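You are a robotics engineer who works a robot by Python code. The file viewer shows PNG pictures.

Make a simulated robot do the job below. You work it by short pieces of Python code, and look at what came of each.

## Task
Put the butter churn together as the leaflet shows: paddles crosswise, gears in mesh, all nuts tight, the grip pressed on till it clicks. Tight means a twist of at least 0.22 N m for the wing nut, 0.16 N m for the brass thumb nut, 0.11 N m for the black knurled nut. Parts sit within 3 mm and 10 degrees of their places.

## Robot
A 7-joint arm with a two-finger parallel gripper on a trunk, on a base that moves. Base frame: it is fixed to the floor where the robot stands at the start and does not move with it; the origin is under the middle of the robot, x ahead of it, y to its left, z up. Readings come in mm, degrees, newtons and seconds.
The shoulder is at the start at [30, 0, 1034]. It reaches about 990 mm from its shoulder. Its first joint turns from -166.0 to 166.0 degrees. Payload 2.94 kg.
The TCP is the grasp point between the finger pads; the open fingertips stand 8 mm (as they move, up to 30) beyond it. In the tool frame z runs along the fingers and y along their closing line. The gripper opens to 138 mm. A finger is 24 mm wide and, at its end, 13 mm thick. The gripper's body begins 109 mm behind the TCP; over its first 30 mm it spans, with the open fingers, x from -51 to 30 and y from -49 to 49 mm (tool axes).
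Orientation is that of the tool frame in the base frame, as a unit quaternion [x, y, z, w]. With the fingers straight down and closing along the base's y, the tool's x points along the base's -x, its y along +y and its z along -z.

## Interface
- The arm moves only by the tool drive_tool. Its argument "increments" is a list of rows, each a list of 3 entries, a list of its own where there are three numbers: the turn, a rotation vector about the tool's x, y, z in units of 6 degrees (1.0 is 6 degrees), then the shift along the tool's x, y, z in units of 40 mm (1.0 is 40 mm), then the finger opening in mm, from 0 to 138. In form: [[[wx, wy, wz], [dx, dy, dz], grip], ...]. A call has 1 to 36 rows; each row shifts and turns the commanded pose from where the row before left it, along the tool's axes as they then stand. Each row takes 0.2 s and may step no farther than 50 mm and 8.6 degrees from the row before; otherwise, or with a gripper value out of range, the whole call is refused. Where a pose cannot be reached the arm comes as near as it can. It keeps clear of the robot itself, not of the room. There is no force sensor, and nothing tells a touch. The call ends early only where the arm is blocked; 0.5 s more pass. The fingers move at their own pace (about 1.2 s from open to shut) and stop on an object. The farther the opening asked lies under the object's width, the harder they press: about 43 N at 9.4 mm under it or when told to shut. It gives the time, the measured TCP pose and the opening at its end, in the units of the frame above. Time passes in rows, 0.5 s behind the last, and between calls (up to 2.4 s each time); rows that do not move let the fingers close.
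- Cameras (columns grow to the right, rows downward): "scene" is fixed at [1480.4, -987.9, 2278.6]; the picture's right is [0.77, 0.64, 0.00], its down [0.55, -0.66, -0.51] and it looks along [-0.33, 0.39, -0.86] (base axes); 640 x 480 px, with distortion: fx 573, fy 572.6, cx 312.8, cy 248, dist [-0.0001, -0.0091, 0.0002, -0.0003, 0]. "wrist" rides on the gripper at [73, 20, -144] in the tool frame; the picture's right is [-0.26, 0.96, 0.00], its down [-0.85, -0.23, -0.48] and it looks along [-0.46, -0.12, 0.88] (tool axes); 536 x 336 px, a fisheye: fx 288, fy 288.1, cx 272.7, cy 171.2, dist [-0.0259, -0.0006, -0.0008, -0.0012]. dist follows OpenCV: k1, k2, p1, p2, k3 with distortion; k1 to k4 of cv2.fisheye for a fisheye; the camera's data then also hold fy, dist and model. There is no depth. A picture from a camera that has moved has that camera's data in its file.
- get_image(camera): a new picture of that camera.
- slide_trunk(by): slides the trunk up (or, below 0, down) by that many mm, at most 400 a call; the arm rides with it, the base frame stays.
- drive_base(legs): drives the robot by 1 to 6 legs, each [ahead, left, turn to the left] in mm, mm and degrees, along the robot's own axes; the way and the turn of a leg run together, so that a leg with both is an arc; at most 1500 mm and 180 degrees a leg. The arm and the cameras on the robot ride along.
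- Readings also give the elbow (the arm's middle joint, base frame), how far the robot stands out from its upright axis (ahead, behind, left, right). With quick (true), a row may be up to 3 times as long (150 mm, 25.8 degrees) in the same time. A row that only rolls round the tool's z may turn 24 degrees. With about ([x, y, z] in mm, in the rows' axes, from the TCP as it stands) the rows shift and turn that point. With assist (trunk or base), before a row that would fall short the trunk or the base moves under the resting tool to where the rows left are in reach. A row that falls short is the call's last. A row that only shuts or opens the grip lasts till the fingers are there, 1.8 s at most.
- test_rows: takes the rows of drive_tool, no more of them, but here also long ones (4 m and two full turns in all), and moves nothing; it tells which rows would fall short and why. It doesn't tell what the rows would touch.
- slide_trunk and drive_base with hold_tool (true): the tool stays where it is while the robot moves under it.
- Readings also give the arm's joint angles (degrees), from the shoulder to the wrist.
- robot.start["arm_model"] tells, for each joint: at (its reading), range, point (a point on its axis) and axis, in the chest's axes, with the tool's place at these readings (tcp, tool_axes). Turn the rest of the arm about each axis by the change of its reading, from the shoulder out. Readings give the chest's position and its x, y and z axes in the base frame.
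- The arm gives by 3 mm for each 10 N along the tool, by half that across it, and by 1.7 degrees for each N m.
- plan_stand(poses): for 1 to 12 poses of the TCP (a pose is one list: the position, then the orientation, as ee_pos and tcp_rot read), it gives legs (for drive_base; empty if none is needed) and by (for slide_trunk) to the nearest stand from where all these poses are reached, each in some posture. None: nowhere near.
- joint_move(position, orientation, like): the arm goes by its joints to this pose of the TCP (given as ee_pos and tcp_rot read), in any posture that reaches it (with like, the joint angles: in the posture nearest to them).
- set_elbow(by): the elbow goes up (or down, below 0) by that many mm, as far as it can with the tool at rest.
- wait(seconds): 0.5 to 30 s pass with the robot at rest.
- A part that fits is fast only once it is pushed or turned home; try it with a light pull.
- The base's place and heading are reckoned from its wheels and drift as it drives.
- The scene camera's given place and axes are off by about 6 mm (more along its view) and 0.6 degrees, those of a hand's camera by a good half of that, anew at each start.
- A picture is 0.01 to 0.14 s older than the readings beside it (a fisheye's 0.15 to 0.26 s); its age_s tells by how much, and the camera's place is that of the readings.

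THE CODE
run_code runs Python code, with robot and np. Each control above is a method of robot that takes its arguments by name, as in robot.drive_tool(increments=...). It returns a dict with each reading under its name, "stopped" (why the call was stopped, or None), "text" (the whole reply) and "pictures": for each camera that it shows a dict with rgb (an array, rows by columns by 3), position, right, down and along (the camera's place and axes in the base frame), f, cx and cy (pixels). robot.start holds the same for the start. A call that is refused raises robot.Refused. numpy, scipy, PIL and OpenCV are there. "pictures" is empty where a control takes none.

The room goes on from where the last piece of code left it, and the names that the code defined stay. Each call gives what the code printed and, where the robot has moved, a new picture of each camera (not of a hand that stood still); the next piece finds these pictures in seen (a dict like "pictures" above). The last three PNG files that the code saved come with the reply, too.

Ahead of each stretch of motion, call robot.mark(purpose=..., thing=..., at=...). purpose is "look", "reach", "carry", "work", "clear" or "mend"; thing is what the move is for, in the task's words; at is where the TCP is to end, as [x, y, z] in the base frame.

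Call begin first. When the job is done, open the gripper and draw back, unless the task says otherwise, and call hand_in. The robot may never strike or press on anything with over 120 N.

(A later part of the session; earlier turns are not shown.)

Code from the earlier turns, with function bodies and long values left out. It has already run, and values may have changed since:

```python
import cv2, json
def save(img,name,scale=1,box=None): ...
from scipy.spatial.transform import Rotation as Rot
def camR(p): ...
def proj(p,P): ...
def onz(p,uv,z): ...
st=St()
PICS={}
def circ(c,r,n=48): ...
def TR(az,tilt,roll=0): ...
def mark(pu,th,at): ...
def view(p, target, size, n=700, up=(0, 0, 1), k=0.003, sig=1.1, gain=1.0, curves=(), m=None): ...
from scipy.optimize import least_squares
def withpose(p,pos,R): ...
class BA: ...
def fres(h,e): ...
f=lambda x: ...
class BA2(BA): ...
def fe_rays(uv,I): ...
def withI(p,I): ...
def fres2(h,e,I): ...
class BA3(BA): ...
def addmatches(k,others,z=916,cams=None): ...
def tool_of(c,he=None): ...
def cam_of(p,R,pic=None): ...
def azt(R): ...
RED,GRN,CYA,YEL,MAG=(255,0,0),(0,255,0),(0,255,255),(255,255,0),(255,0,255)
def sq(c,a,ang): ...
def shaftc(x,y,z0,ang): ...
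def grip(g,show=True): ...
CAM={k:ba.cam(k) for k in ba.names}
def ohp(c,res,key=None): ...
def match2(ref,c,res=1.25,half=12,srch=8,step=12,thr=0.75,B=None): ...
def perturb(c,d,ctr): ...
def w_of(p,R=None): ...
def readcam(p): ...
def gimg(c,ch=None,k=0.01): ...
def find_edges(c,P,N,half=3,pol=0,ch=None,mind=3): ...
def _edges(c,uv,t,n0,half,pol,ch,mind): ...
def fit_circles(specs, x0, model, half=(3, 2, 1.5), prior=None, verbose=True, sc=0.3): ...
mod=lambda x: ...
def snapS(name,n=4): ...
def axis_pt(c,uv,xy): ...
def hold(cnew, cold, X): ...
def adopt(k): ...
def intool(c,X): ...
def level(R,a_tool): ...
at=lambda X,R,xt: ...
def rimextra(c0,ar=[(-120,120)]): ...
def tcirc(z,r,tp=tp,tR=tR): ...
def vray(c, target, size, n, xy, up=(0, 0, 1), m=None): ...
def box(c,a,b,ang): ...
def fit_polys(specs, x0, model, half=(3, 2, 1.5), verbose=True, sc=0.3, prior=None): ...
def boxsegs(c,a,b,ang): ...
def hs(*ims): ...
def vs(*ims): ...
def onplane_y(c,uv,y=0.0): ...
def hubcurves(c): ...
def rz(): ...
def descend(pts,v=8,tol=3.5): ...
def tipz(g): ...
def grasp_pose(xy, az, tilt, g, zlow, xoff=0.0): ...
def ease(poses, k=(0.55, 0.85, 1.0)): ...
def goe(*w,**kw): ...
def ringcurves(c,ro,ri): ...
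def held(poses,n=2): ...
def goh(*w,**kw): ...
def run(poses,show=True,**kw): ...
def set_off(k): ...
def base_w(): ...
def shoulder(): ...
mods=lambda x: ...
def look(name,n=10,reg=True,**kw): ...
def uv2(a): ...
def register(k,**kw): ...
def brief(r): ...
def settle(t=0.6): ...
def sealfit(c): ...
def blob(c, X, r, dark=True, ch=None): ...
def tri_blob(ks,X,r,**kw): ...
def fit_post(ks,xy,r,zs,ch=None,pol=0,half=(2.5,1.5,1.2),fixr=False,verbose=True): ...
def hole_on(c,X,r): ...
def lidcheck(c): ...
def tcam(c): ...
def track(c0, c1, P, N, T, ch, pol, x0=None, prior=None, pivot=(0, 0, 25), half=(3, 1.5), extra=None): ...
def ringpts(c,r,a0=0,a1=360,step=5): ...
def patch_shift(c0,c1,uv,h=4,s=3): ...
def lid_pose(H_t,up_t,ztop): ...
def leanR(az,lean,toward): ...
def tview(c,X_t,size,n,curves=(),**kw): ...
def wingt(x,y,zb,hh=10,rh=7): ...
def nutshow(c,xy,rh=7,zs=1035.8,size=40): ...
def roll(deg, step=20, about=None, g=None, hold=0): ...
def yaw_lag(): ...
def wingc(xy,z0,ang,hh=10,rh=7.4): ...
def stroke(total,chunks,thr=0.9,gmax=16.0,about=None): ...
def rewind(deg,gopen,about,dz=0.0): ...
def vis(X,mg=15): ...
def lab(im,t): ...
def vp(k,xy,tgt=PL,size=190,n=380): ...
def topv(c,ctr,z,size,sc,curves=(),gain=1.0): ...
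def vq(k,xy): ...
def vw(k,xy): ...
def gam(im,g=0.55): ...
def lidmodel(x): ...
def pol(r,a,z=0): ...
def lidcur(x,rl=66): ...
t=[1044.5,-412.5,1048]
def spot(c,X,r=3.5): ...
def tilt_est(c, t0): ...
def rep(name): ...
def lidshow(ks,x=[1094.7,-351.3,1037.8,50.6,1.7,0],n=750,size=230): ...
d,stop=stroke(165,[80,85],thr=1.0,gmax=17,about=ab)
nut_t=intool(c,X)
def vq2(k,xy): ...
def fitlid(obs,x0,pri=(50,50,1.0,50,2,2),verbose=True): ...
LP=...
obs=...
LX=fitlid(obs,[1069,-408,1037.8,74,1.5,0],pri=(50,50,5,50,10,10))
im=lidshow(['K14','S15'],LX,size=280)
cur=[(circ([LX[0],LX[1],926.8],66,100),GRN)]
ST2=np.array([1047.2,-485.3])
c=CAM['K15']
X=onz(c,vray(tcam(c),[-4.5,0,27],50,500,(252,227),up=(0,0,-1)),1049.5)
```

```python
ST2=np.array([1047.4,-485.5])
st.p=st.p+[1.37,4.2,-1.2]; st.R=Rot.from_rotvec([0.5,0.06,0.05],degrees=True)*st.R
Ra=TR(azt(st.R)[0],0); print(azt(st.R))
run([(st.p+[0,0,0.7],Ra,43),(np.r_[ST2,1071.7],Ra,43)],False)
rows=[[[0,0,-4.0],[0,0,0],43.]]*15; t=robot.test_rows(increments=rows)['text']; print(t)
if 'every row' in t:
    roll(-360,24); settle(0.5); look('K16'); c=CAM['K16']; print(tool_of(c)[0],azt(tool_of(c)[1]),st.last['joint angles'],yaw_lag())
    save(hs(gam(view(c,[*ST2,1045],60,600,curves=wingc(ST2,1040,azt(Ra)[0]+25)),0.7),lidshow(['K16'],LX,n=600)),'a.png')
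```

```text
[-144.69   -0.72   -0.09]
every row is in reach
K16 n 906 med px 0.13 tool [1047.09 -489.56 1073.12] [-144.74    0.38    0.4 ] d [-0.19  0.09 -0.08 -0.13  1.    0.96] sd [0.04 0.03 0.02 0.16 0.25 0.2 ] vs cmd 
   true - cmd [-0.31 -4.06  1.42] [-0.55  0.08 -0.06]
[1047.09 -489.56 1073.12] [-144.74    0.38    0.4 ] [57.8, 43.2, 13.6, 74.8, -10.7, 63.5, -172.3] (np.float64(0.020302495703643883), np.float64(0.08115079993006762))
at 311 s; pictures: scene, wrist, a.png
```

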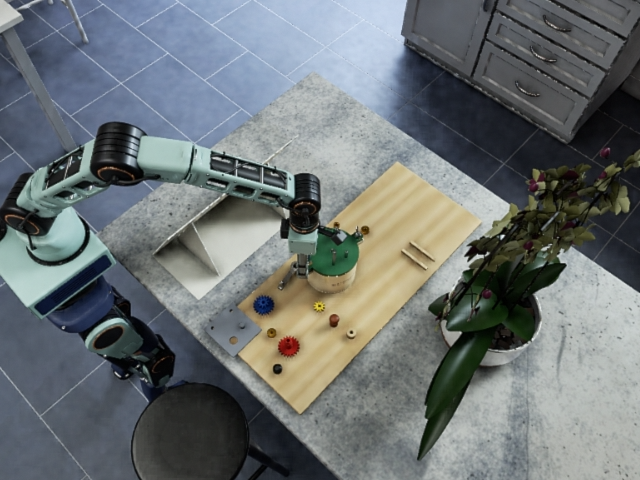

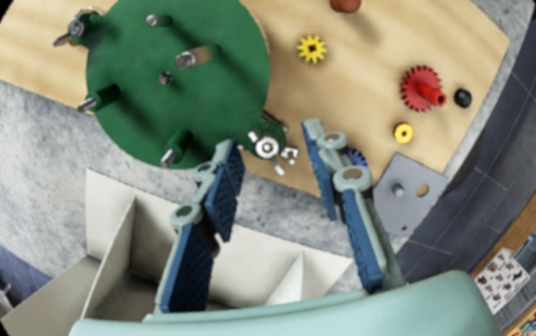

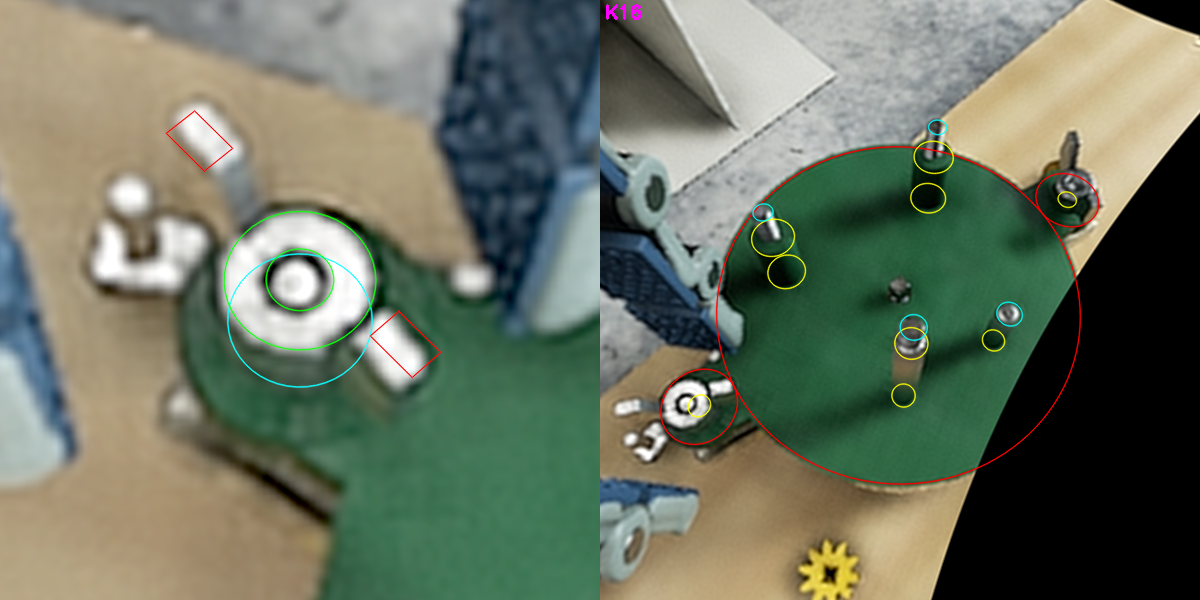

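```python
def earaz(piv,e0,rng=40,c=None):
    if c is None:
        p=robot.get_image(camera='scene')['pictures']['scene']; c=withpose(dict(p),CAM['S']['position'],camR(CAM['S']))
    im=c['rgb'].astype(np.float32); g=(im[...,1]-(im[...,0]+im[...,2])/2)/(im.sum(2)/3+20); g=cv2.GaussianBlur(g,(0,0),0.5)
    es=np.arange(e0-rng,e0+10,0.1); a=np.radians(np.arange(-100,101,4)); sc=[]
    for e in es:
        C=np.r_[piv,1034]+pol(79.8,e); aa=a+np.radians(e); N=np.c_[np.cos(aa),np.sin(aa),0*aa]
        v=[cv2.remap(g,*[u.astype(np.float32)[None] for u in proj(c,C+r*N).T],cv2.INTER_LINEAR).mean() for r in(64.5,70.5)]; sc.append(v[0]-v[1])
    i=int(np.argmax(sc)); return round(float(es[i]),1),round(float(sc[i]),3)
print('ear az',earaz(ST2,74.6,c=CAM['S15']),earaz(ST2,74.6))
adopt('K16'); Ra=TR(azt(st.R)[0],0)
run([(np.r_[ST2,1071.5],Ra,36)],False); grip(0)
for k in range(2):
    d,stop=stroke(360,[180,180],thr=1.1,gmax=16.5); ea=earaz(ST2,74.6); print('ear az',ea)
    if stop or abs(ea[0]-74.6)>4: break
    run([(st.p,st.R,43)],False); roll(-360,24); run([(st.p-[0,0,1.0],st.R,38),(st.p-[0,0,1.0],st.R,0)],False); print('regrip',st.gap,w_of(st.mp)-st.p)
settle(0.5); look('K17'); c=CAM['K17']; print(tool_of(c)[0],azt(tool_of(c)[1]),st.last['joint angles'],yaw_lag())
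save(hs(gam(view(c,[*ST2,1045],60,600,curves=wingc(ST2,1038,azt(Ra)[0]+25)),0.7),lidshow(['K17'],LX,n=600)),'a.png')
```

```text
ear az (75.3, 0.192) (75.3, 0.159)
t 312.9 pos [1050.2 -486.1 1070.4] err [ 2.8 -0.6 -1.1] rot err [ 0.18  0.18 -0.01] gap 13.7 J [59.0, 43.8, 15.7, 74.6, -11.8, 63.2, -171.5] stop None
 turned 180 lag [0.36 0.35] gap 13.7 z 1070.1 j7 -9.8
 turned 360 lag [0.04 0.13] gap 13.7 z 1069.7 j7 153.6
ear az (75.3, 0.148)
regrip 14.2 [ 2.5  -0.86 -2.5 ]
 turned 180 lag [0.37 0.35] gap 14.2 z 1068.1 j7 -8.4
 turned 360 lag [0.55 0.6 ] gap 14.2 z 1067.9 j7 154.4
ear az (74.9, 0.14)
regrip 14.2 [ 1.6   0.14 -0.5 ]
K17 n 914 med px 0.13 tool [1047.12 -485.39 1068.9 ] [-144.45   -0.06   -0.1 ] d [-0.1   0.07 -0.15 -0.2   0.77  0.17] sd [0.04 0.03 0.02 0.15 0.24 0.19] vs cmd 
   true - cmd [-0.28  0.11 -0.6 ] [0.12 0.01 0.29]
[1047.12 -485.39 1068.9 ] [-144.45   -0.06   -0.1 ] [62.0, 44.4, 20.9, 74.9, -16.0, 63.4, -169.2] (np.float64(0.44076608887710056), np.float64(0.3493459445164326))
at 332 s; pictures: scene, wrist, a.png
```

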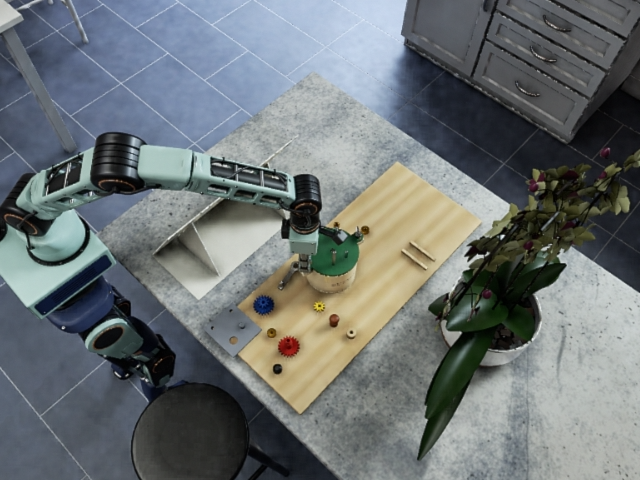

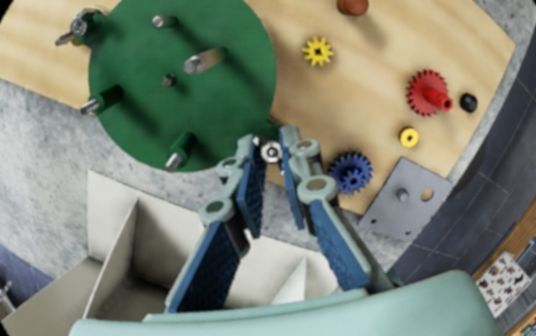

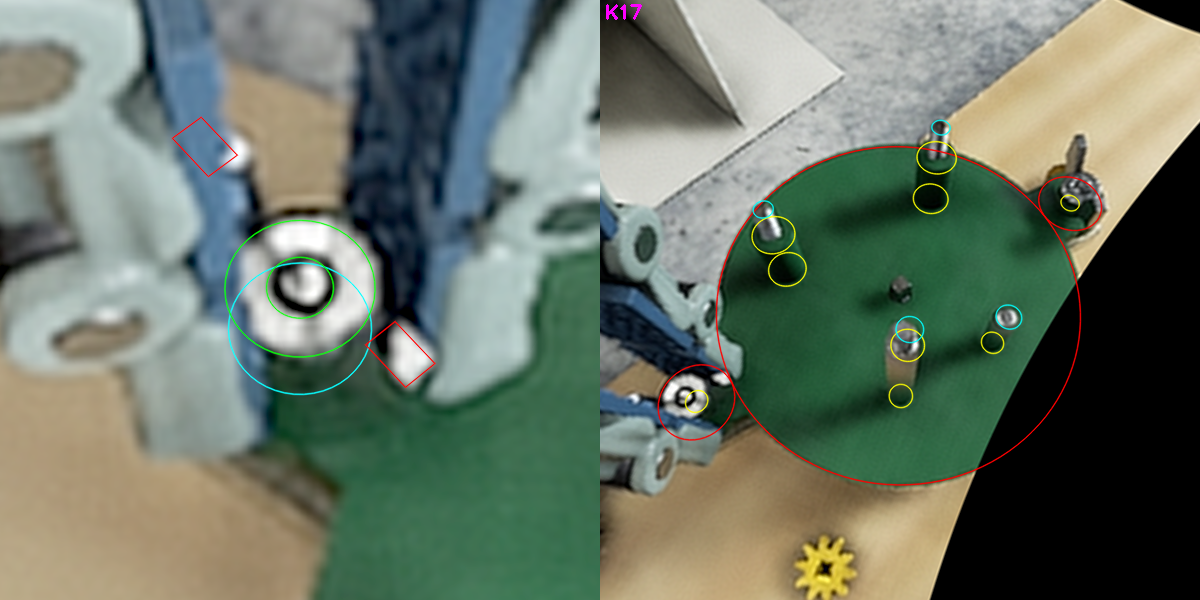

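```python
e_ref=earaz(ST2,74.6)[0]; print(e_ref); turned=0; done=False
for chunks in ([192,168],[96,72,48,48,48,48]):
    for d in chunks:
        roll(d,24); turned+=d; l=yaw_lag(); ea=earaz(ST2,74.6); print(turned,np.round(l,2),st.gap,ea)
        if (ea[0]<e_ref-2.0 and ea[1]>0.08) or st.gap>16.5: done=True; break
    if done or turned>=720: break
    run([(st.p,st.R,43)],False); roll(-360,24); run([(st.p-[0,0,0.8],st.R,38),(st.p-[0,0,0.8],st.R,0)],False); print('regrip',st.gap,w_of(st.mp)-st.p)
settle(0.5); look('K18'); c=CAM['K18']; print(tool_of(c)[0],azt(tool_of(c)[1]),st.last['joint angles'],yaw_lag())
snapS('S16'); LXf=[LX[0],LX[1],1035.8,LX[3],0,0]
save(hs(gam(view(c,[*ST2,1045],60,600,curves=wingc(ST2,1035.8,azt(st.R)[0]+25)),0.7),lidshow(['K18'],LXf,n=600)),'a.png'); save(lidshow(['S16'],LXf,n=600),'b.png')
```

```text
75.3
192 [0.33 0.39] 14.4 (34.6, 0.221)
K18 n 717 med px 0.12 tool [1047.84 -481.93 1068.28] [23.33  0.06  0.5 ] d [ 0.18 -0.18 -0.01 -1.68  1.33 -0.16] sd [0.03 0.03 0.01 0.17 0.19 0.11] vs cmd 
   true - cmd [ 0.44  3.57 -1.22] [0.48 0.15 0.07]
[1047.84 -481.93 1068.28] [23.33  0.06  0.5 ] [36.5, 45.1, -21.8, 74.0, 17.5, 64.2, 2.5] (np.float64(0.07159274069366926), np.float64(0.031554683124881404))
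at 335 s; pictures: scene, wrist, a.png, b.png
```

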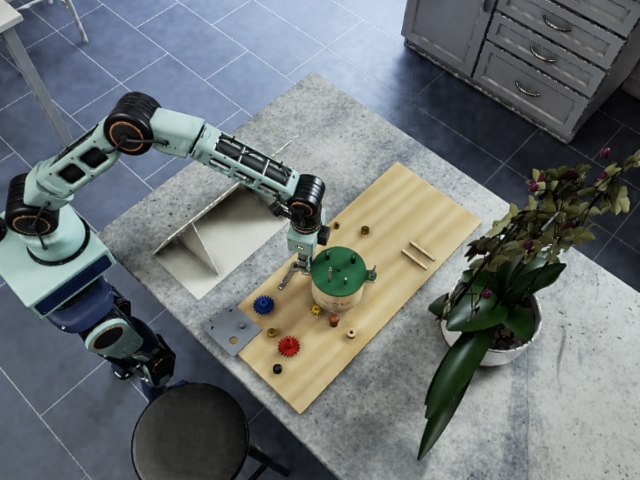

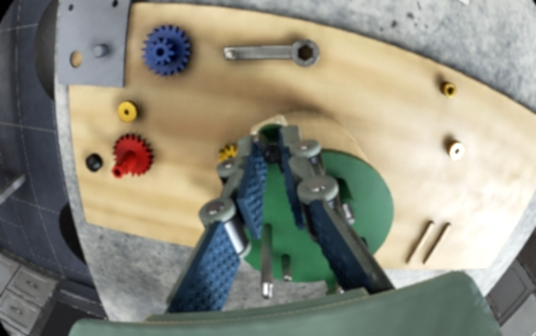

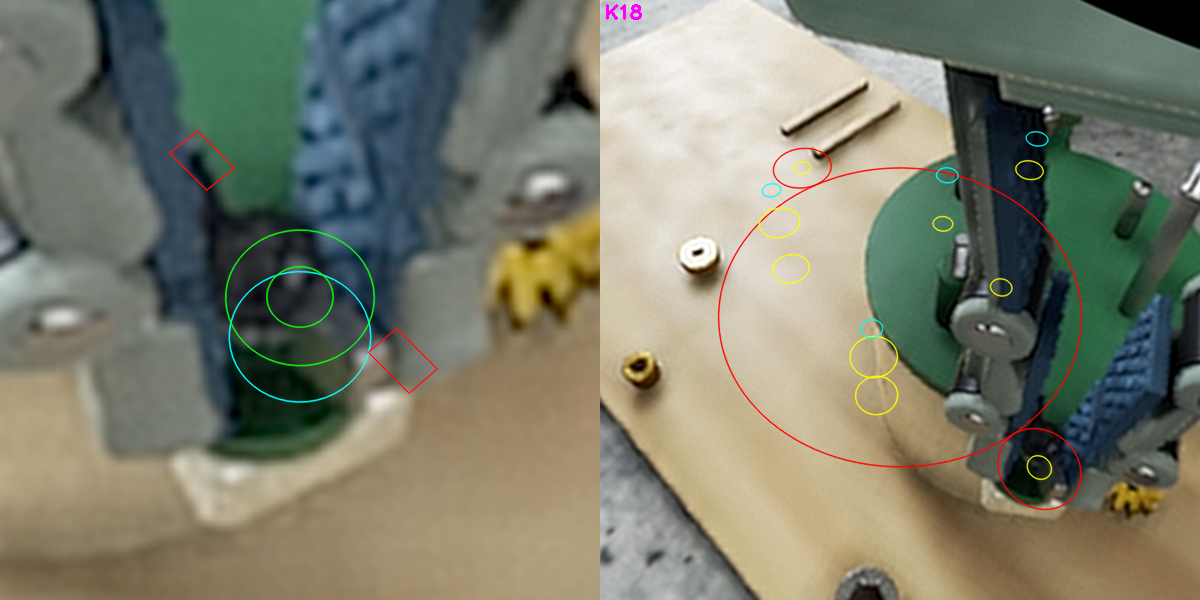

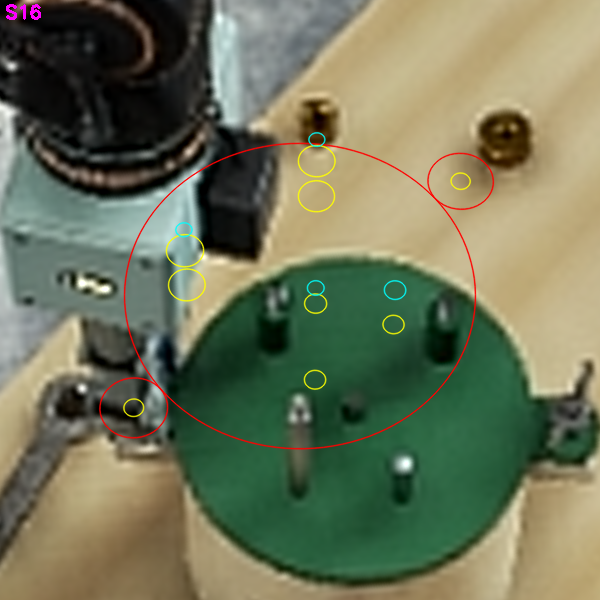

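```python
print(earaz([1047.8,-482],40,c=CAM['S16']))
x0=[1115.5,-439.5,1036.3,32,0.6,0]
save(hs(*[lab(view(CAM[k],[1115,-440,1040],220,800),k) for k in ['K18','S16']]),'a.png')
save(hs(*[lab(view(CAM[k],[1115,-440,1040],220,800,curves=lidcur(x0,67)),k) for k in ['K18','S16']]),'b.png')
save(hs(topv(CAM['S16'],(1120,-510),935,160,4),topv(CAM['S15'],(1120,-510),935,160,4)),'c.png')
```

```text
(32.4, 0.257)
at 335 s; pictures: a.png, b.png, c.png
```

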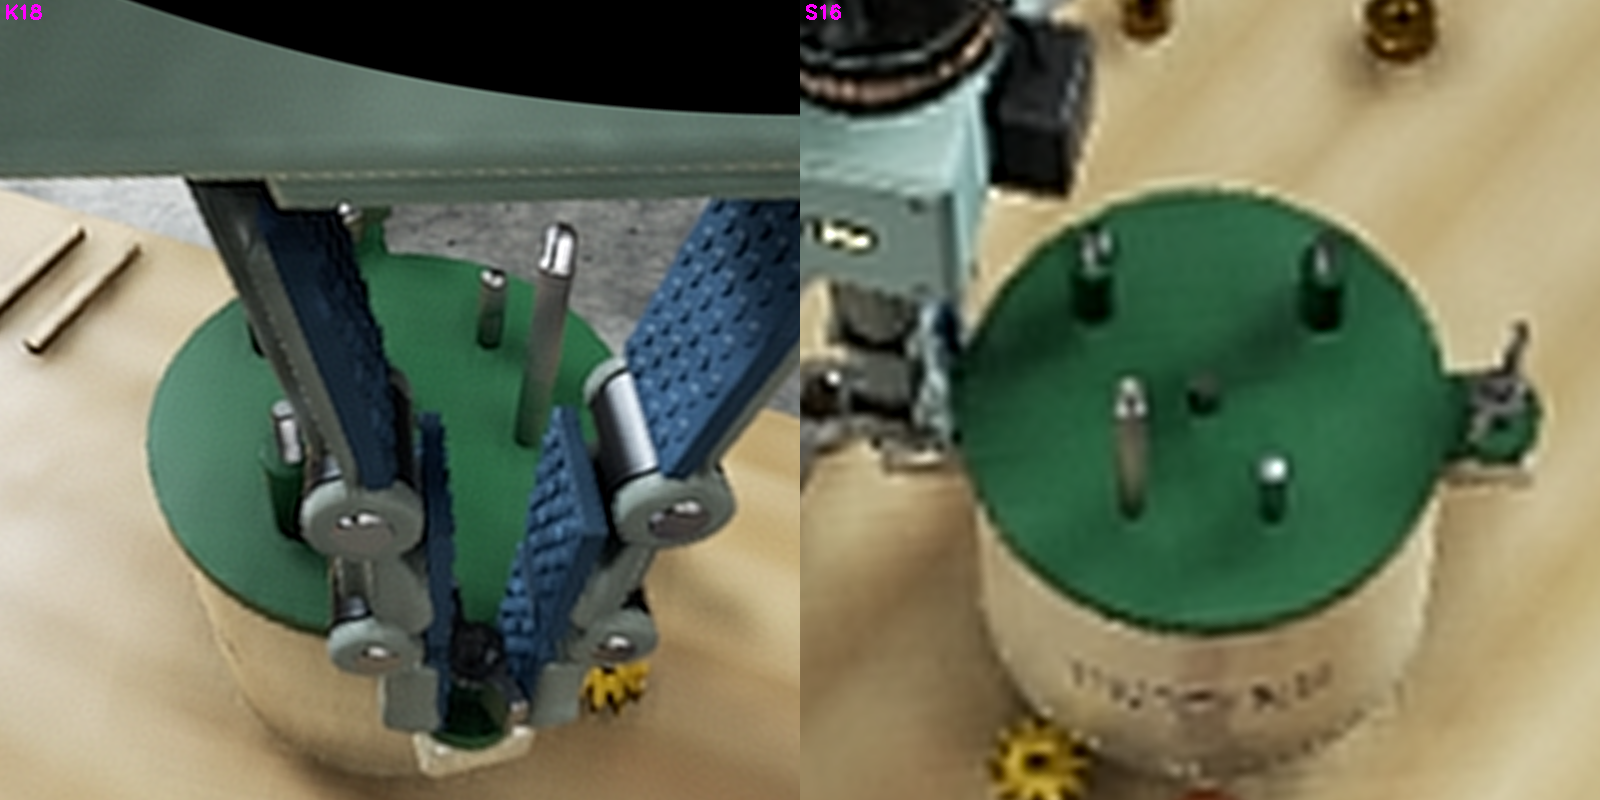

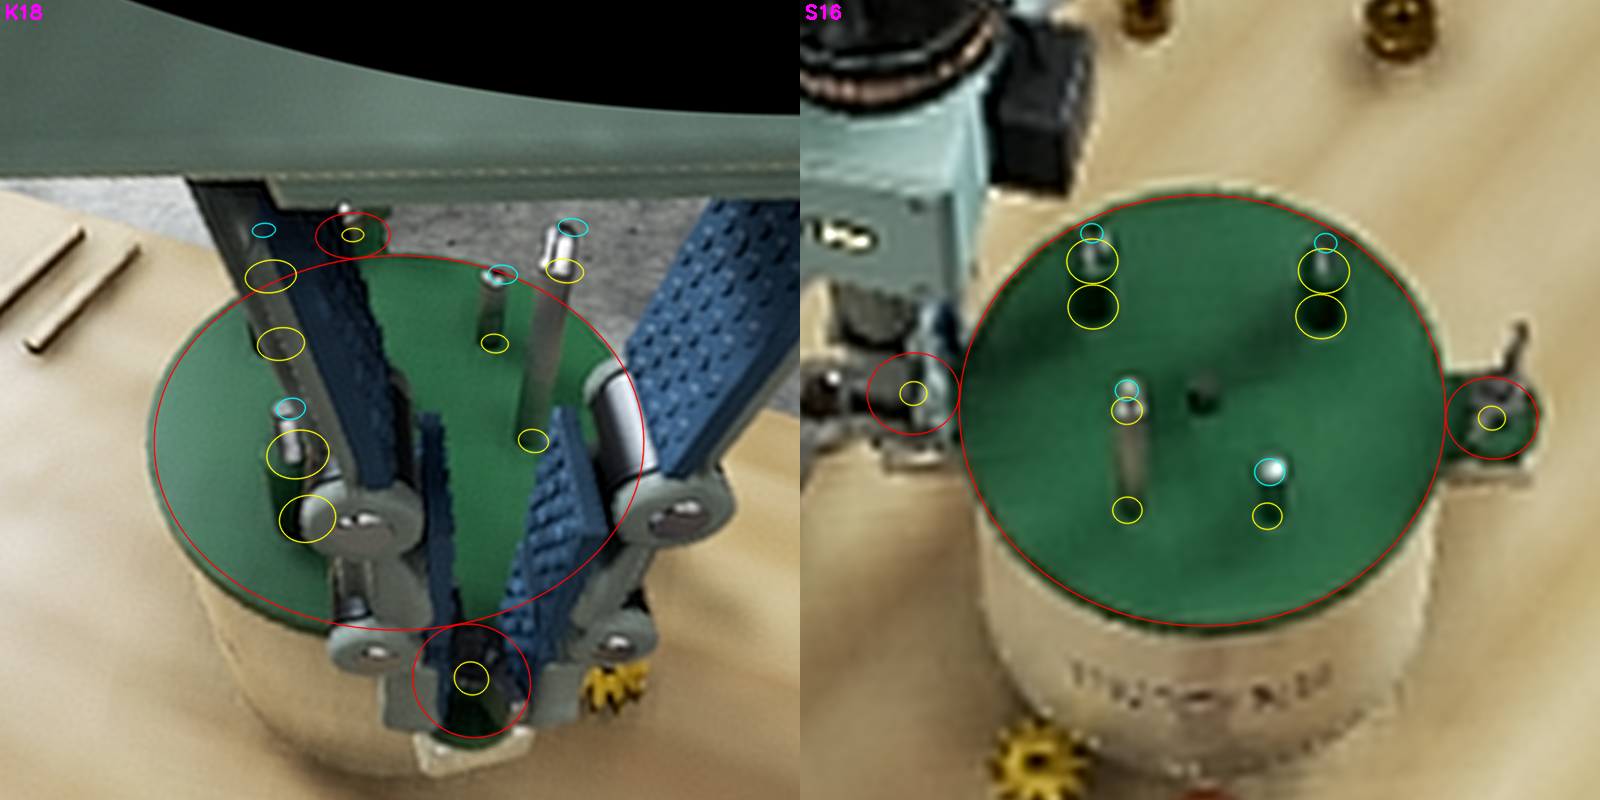

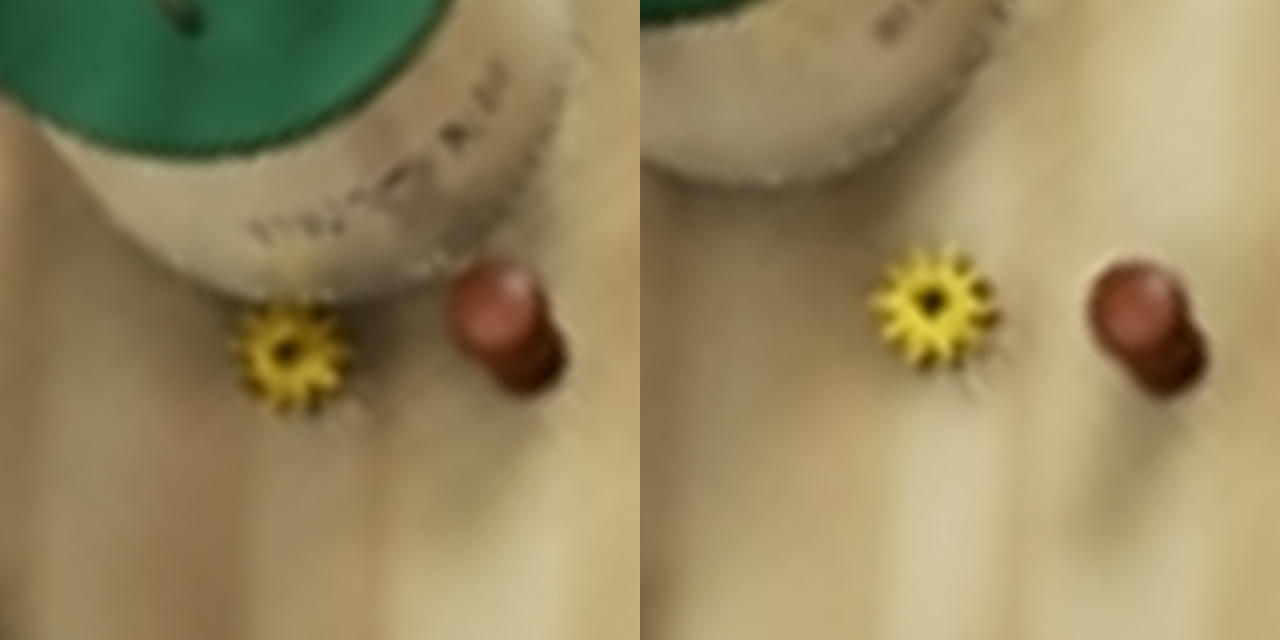

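```python
ims=[]
for k in ['K15','K16','K17']:
    c=CAM[k]; ims.append(lab(gam(view(c,[1090,-425,1060],110,520),0.7),k))
ims2=[]
for k in ['K15','K16','K17']:
    c=CAM[k]; ims2.append(lab(gam(view(c,[1047.4,-485.5,1048],36,520,curves=[(circ([1047.4,-485.5,1049],3),RED)]),1.6),k))
save(vs(hs(*ims),hs(*ims2)),'a.png')
for k in ['K14','K15','K16','K17','K18']: print(k,np.round(CAM[k]['position'],1))
```

```text
K14 [1099.6 -428.7 1214.9]
K15 [1119.3 -456.8 1214.7]
K16 [1118.8 -462.6 1217.5]
K17 [1118.5 -459.7 1213.7]
K18 [ 972.9 -493.4 1213.1]
at 335 s; pictures: a.png
```

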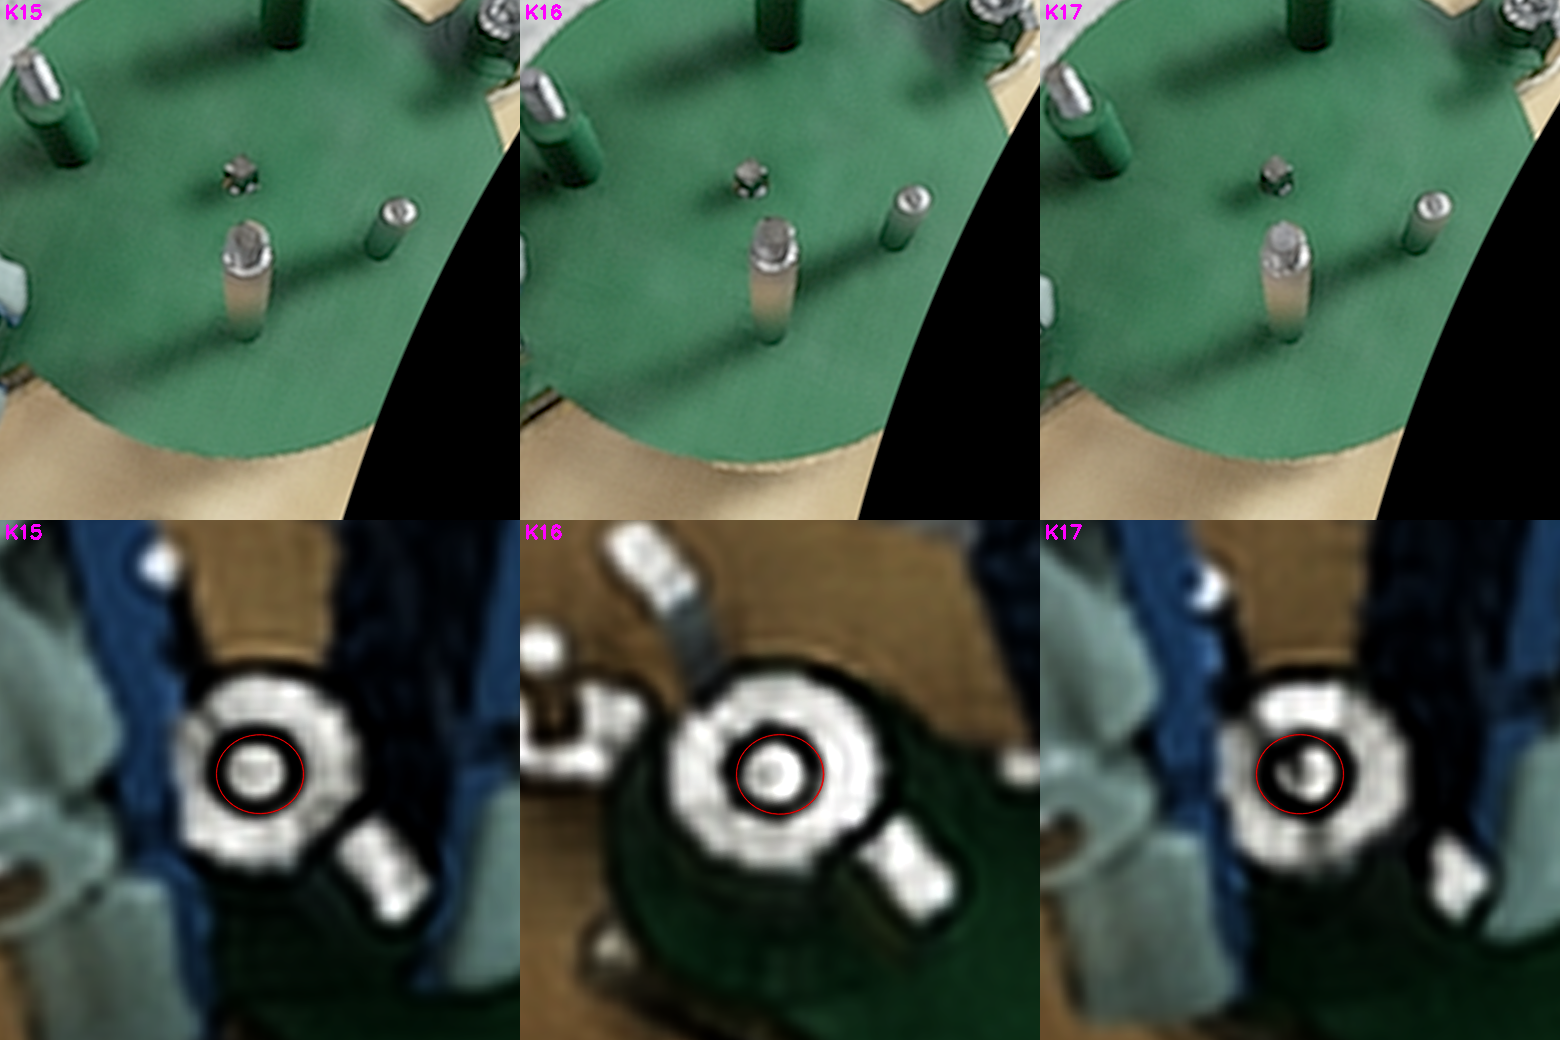

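```python
def lean(k,xy,z0,zs=(4,55),r=4,verbose=False):
    c=CAM[k]; d=np.array(xy)-c['position'][:2]; az=np.degrees(np.arctan2(d[1],d[0])); n=np.array([-d[1],d[0]])/np.linalg.norm(d)
    x=np.array([0,0,r],float); Z=np.arange(zs[0],zs[1],1.5)
    def pts(x,sg):
        ctr=np.array(xy)+n*(x[0]+x[1]*Z[:,None]); D=np.linalg.norm(d); s_=x[2]/D; N=n*sg*np.sqrt(1-s_*s_)-d/D*s_
        return np.c_[ctr+x[2]*N,z0+Z],np.r_[N,0]
    for hf in(3,2,1.3):
        obs=[]
        for sg in(-1,1):
            P,N=pts(x,sg); uv=proj(c,P); e,nn,ok=_edges(c,uv,proj(c,P+[0,0,.1])-uv,proj(c,P+N*.1)-uv,hf,1,(-1,1.0,0),2); obs.append((sg,ok,e,nn))
        f=lambda x:np.concatenate([((proj(c,pts(x,sg)[0])-e)*nn).sum(1)[ok] for sg,ok,e,nn in obs])
        r_=least_squares(f,x,loss='cauchy',f_scale=0.2); x=r_.x
    return az,np.degrees(x[1]),x,np.median(np.abs(r_.fun)),len(r_.fun)
for k,L in [('K4',[1095,-351,1041.2,50.6,4.6,0]),('K9',[1094.7,-351.3,1037.8,50.6,1.7,0]),('K10',[1094.7,-351.3,1037.8,50.6,1.7,0]),('K15',LX),('K16',LX),('K17',LX),('K18',[1114.5,-438.3,1036.3,32.7,0.6,0]),('H7',[1142.6,-366.6,1035.8,87.4,0,0]),('H11',[1142.6,-366.6,1035.8,87.4,0,0]),('G7',[1142.6,-366.6,1035.8,87.4,0,0])]:
    b=lidmodel(L)(LP['tallb']); az,l,x,res,n=lean(k,b[:2],b[2],zs=(12,55)); s=np.sin(np.radians(L[3]-az))
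    print(k,'view az %.0f lean %.2f'%(az,l),'sin %.2f'%s,'tilt %.2f'%(l/s),np.round(x,2),'res %.2f'%res,n)
```

```text
K4 view az 78 lean -1.59 sin -0.46 tilt 3.47 [ 0.31 -0.03  3.55] res 0.13 58
K9 view az 79 lean -0.32 sin -0.47 tilt 0.68 [-0.29 -0.01  3.68] res 0.10 54
K10 view az 56 lean 0.21 sin -0.10 tilt -2.12 [0.22 0.   3.69] res 0.19 57
K15 view az 138 lean -1.04 sin -0.89 tilt 1.16 [-0.08 -0.02  4.22] res 0.10 58
K16 view az 131 lean -1.36 sin -0.83 tilt 1.63 [ 0.09 -0.02  4.15] res 0.11 58
K17 view az 134 lean -0.43 sin -0.86 tilt 0.51 [ 0.13 -0.01  4.26] res 0.11 58
K18 view az 7 lean 0.61 sin 0.44 tilt 1.40 [0.04 0.01 3.98] res 0.19 55
H7 view az -28 lean -0.13 sin 0.91 tilt -0.14 [-0.83 -0.    4.06] res 0.18 58
H11 view az -79 lean 1.20 sin 0.24 tilt 5.01 [-1.6   0.02  3.87] res 0.12 17
G7 view az -95 lean -0.83 sin -0.03 tilt 23.85 [ 0.2  -0.01  3.75] res 0.22 38
at 335 s; pictures: none, as the robot has not moved
```

```python
def ylag(k):
    return (tool_of(CAM[k])[1]*PICS[k]['cmd'][1].inv()).as_rotvec(degrees=True)
for k in ['H7','H8','H9','H10','H11','H12','H13','H14','H15','H16','K9','K10','K11','K12','K13','K14','K16','K17','K18']:
    try: print(k,np.round(ylag(k),2),CAM[k]['gap'])
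    except Exception as e: print(k,'-')
mark('work','wing nut',[*ST2,1068])
roll(3,0.75); print(yaw_lag()); look('K19',verbose=False); print('K19',ylag('K19'))
settle(0.5); print(yaw_lag()); look('K20',verbose=False); print('K20',ylag('K20'))
print(earaz([1047.8,-482],40))
```

```text
H7 [ 0.01 -0.04  0.01] 14.9
H8 [-0.26 -0.24 -0.31] 14.9
H9 [-0.49 -0.33  0.02] 14.9
H10 [0.11 0.19 0.12] 42.8
H11 [ 0.36 -0.02 -0.18] 42.8
H12 [ 0.31  0.38 -0.14] 14.8
H13 [ 0.21 -0.02 -0.09] 14.8
H14 [ 0.26 -0.18 -0.18] 14.8
H15 [0.14 0.01 0.35] 14.4
H16 [-0.23  0.19 -0.03] 35.7
K9 [ 0.26 -0.15  0.01] 14.7
K10 [ 0.22 -0.11  0.15] 14.5
K11 [ 0.26 -0.05  0.21] 14.5
K12 [ 0.04 -0.4   0.09] 14.5
K13 [ 0.   -0.41 -0.05] 14.5
K14 [0.54 0.07 0.05] 14.5
K16 [-0.55  0.08 -0.06] 43.0
K17 [0.12 0.01 0.29] 14.2
K18 [0.48 0.15 0.07] 13.7
(np.float64(0.648923160972523), np.float64(0.5812791699890699))
K19 [0.58 0.22 0.95]
(np.float64(0.38451424707045945), np.float64(0.22244452530056516))
K20 [0.55 0.03 0.27]
(32.4, 0.257)
at 336 s; pictures: scene, wrist
```

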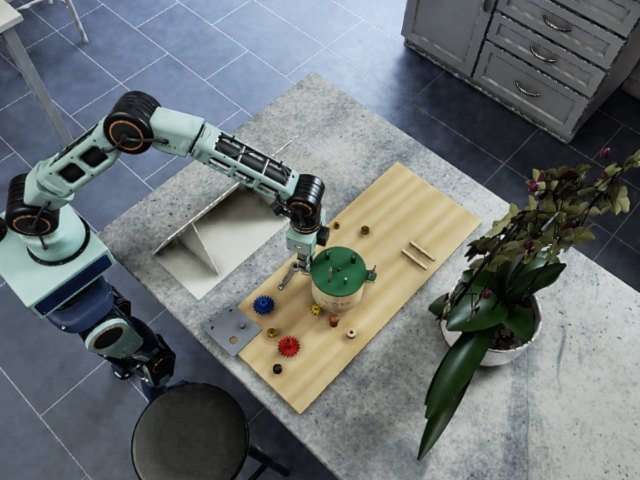

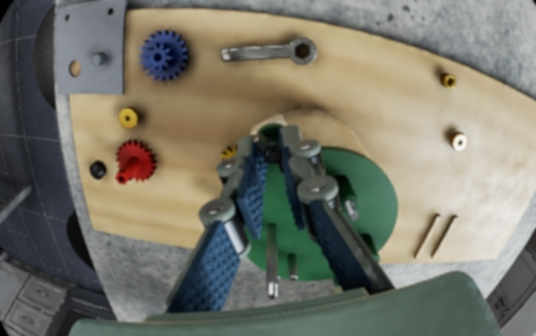

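```python
PV=[1047.8,-482]; e_ref=earaz(PV,40)[0]; turned=0
for d in [6,6,6,8,8,8,8,8]:
    roll(d,4); turned+=d; l=yaw_lag(); ea=earaz(PV,40); print(turned,np.round(l,2),st.gap,ea)
    if ea[0]<e_ref-2.0 or st.gap>16.5: break
settle(0.5); look('K21'); c=CAM['K21']; print(tool_of(c)[0],azt(tool_of(c)[1]),yaw_lag())
save(hs(*[gam(tview(CAM[k],[0,0,27],50,500),0.55) for k in ['K18','K20','K21']]),'a.png')
```

```text
6 [0.79 0.78] 14.6 (32.5, 0.257)
12 [0.79 0.66] 14.6 (32.4, 0.26)
18 [0.63 0.58] 14.6 (32.4, 0.261)
26 [0.79 0.79] 14.6 (32.4, 0.26)
34 [0.55 0.39] 14.6 (32.4, 0.26)
42 [0.99 0.87] 14.6 (32.4, 0.26)
50 [0.71 0.53] 14.6 (32.0, 0.261)
58 [0.94 0.88] 14.6 (32.1, 0.261)
K21 n 564 med px 0.15 tool [1048.07 -481.81 1068.43] [-37.17  -0.27   0.62] d [-0.1  -0.18 -0.2  -2.26  1.29  1.33] sd [0.04 0.03 0.02 0.17 0.21 0.15] vs cmd 
   true - cmd [ 0.67  3.69 -1.07] [ 0.66 -0.16  0.57]
[1048.07 -481.81 1068.43] [-37.17  -0.27   0.62] (np.float64(0.7721212418459601), np.float64(0.6238457087903343))
at 342 s; pictures: scene, wrist, a.png
```

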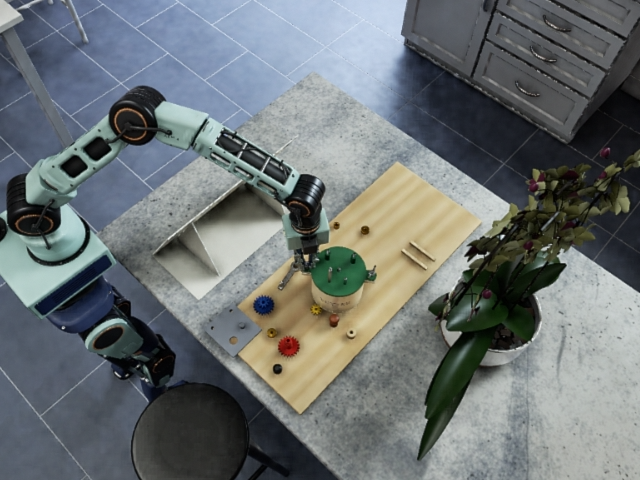

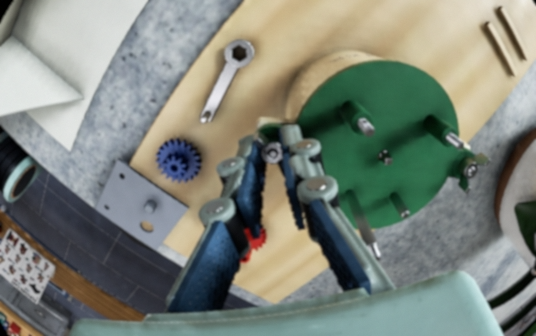

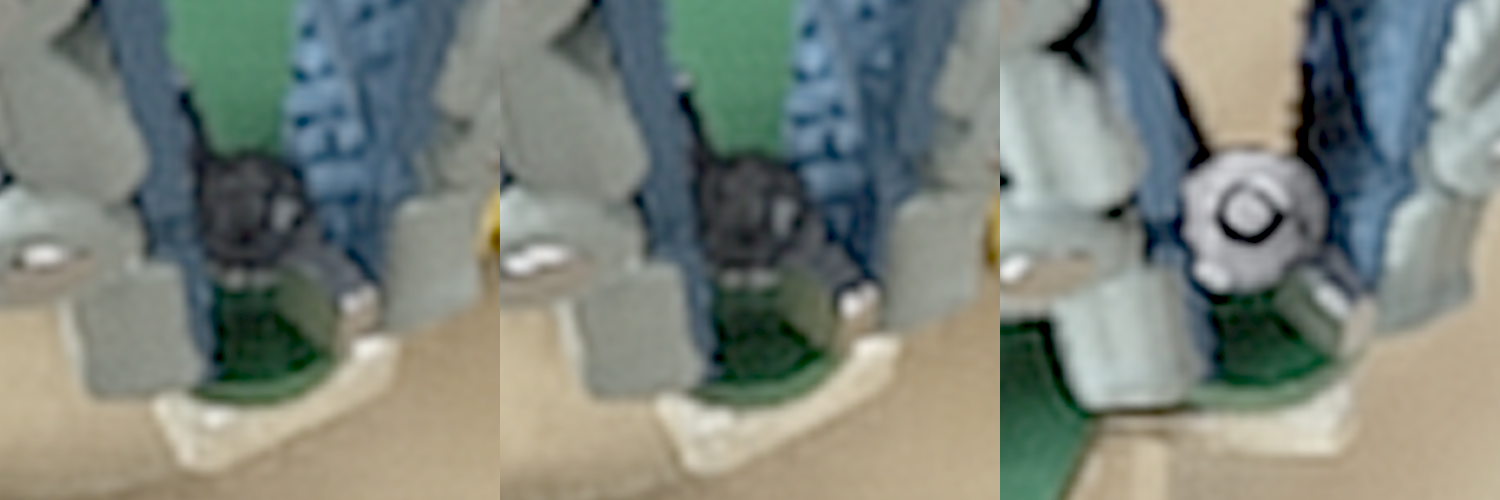

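```python
e_ref=32.4; turned=0
for d in [12]*10:
    roll(d,4); turned+=d; l=yaw_lag(); ea=earaz(PV,40); print(turned,np.round(l,2),st.gap,ea,st.last['joint angles'][6])
    if ea[0]<e_ref-2.0 or st.gap>16.5 or l[1]>1.5 or st.last['joint angles'][6]>158: break
settle(0.5); look('K22'); c=CAM['K22']; print(tool_of(c)[0],azt(tool_of(c)[1]),yaw_lag())
save(hs(*[gam(tview(CAM[k],[0,0,27],50,500),0.55) for k in ['K21','K22']]),'a.png')
```

```text
12 [0.37 0.57] 14.0 (19.6, 0.281) 68.0
K22 n 865 med px 0.16 tool [1047.53 -483.53 1068.53] [-49.6   -0.33   0.13] d [-0.14 -0.13 -0.33 -1.56  1.79  0.94] sd [0.03 0.02 0.02 0.14 0.18 0.13] vs cmd 
   true - cmd [ 0.13  1.97 -0.97] [0.34 0.11 0.14]
[1047.53 -483.53 1068.53] [-49.6   -0.33   0.13] (np.float64(0.507424956941248), np.float64(0.4205015695265848))
at 353 s; pictures: scene, wrist, a.png
```

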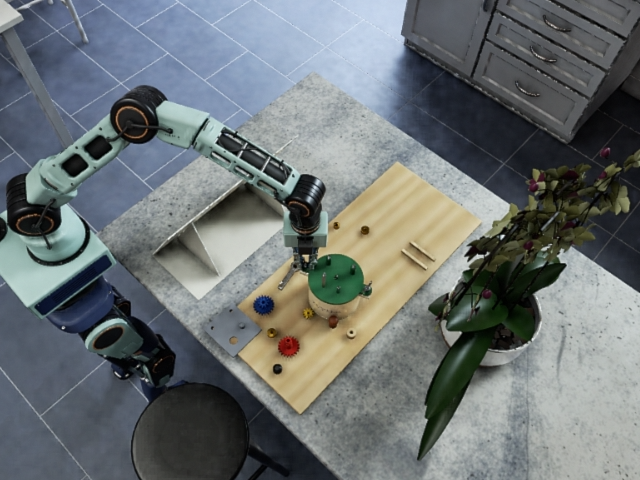

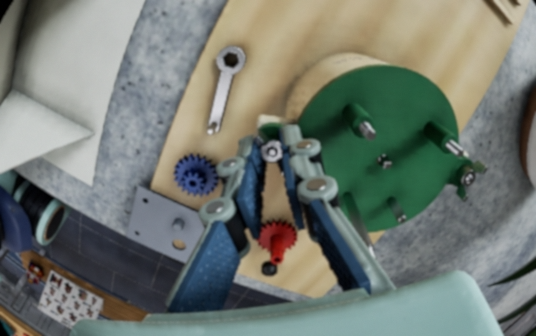

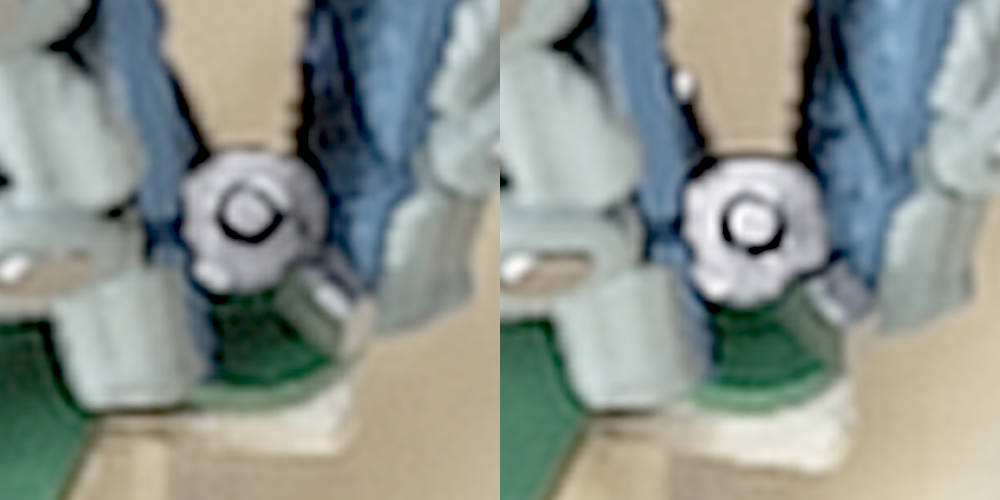

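```python
snapS('S17')
def lidfit(ks,x0,free=(0,1,3),half=(4,2.5,1.5),verbose=True,posts=('short','tall','A','B'),rl=67.0,rim=True):
    # edge fit of the lid's rim (far half) and of the posts' outlines
    x=np.array(x0,float); free=list(free); PS=dict(short=(pol(38.2,-60),4,np.arange(6,24,2.)),tall=(pol(38.2,-120),4,np.arange(10,55,2.5)),A=(pol(43.4,43),3,np.arange(30,40,1.5)),B=(pol(43.4,137),3,np.arange(30,40,1.5)))
    def geo(c,x):
        T=lidmodel(x); out=[]
        if rim:
            d=x[:2]-c['position'][:2]; a0=np.degrees(np.arctan2(d[1],d[0]))-x[3]; span=180 if np.linalg.norm(d)<60 else 80
            a=np.arange(-180,180,4.); a=a[(np.abs((a-A0[id(c)]+180)%360-180)<SP[id(c)])&(np.abs(np.abs(a)-90)<74)]
            N=np.c_[np.cos(np.radians(a)),np.sin(np.radians(a)),0*a]; P=T(N*rl); out.append((P,T(N*(rl+1))-P,T(np.c_[-N[:,1],N[:,0],0*a]+N*rl)-P,-1))
        for k in posts:
            b,r,Z=PS[k]; Q=T(np.array(b)+np.c_[0*Z,0*Z,Z]); d=Q[:,:2]-c['position'][:2]; D=np.linalg.norm(d,axis=1)[:,None]; d=d/D
            for sg in(-1,1):
                s_=np.clip(r/D,0,.9); N=np.c_[np.c_[-d[:,1],d[:,0]]*sg*np.sqrt(1-s_**2)-d*s_,0*Z]; out.append((Q+r*N,N,np.tile([0,0,1.],(len(Z),1)),1))
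        return out
    cs=[CAM[k] for k in ks]; A0={}; SP={}
    for c in cs:
        d=x[:2]-c['position'][:2]; A0[id(c)]=np.degrees(np.arctan2(d[1],d[0]))-x[3]; SP[id(c)]=180 if np.linalg.norm(d)<50 else 95
    for hf in half:
        obs=[]
        for c in cs:
            for i,(P,N,Tn,pl) in enumerate(geo(c,x)):
                uv=proj(c,P); H_,W_=c['rgb'].shape[:2]; ins=(uv[:,0]>6)&(uv[:,0]<W_-6)&(uv[:,1]>6)&(uv[:,1]<H_-6)
                e,n,ok=_edges(c,uv,proj(c,P+Tn*.1)-uv,proj(c,P+N*.1)-uv,hf,pl,(-1,1.0,0),3); obs.append((c,i,ok&ins,e,n))
        def f(v):
            y=x.copy(); y[free]=v; G={id(c):geo(c,y) for c in cs}
            return np.concatenate([((proj(c,G[id(c)][i][0])-e)*n).sum(1)[ok] for c,i,ok,e,n in obs])
        r=least_squares(f,x[free],loss='cauchy',f_scale=0.3); x[free]=r.x
    if verbose: print('lid',np.round(x,2),'n',len(r.fun),'res %.2f'%np.median(np.abs(r.fun)))
    return x
x0=[1122.7,-456.7,1036,19.6,0,0]
LX=lidfit(['K22','S17'],x0,half=(5,3,1.5))
LX2=lidfit(['K22','S17'],LX,free=(0,1,2,3,4,5))
T=lidmodel(LX); s1=T([79.8,0,0]); s2=T([-79.8,0,0]); print(s1,s2)
save(lidshow(['K22','S17'],LX),'a.png')
c=CAM['K22']
save(hs(gam(view(c,s2+[0,0,10],60,500,curves=wingc(s2[:2],1035.8,-25.6)),0.7),gam(view(c,s1+[0,0,10],60,500,curves=wingc(s1[:2],1035.3,LX[3]+64)),0.7),gam(view(CAM['H16'],[1145.5,-289.5,1045],60,500,curves=wingc([1145.5,-289.5],1035.3,50.6+64)),0.7)),'b.png')
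save(hs(topv(CAM['S17'],(1130,-520),935,160,4),view(CAM['S17'],[1140,-520,945],120,640)),'c.png')
```

```text
lid [1123.8  -458.93 1036.     17.64    0.      0.  ] n 205 res 0.20
lid [1123.47 -458.89 1036.42   17.73    0.02   -0.32] n 205 res 0.13
[1199.85 -434.75 1036.  ] [1047.75 -483.11 1036.  ]
at 357 s; pictures: a.png, b.png, c.png
```

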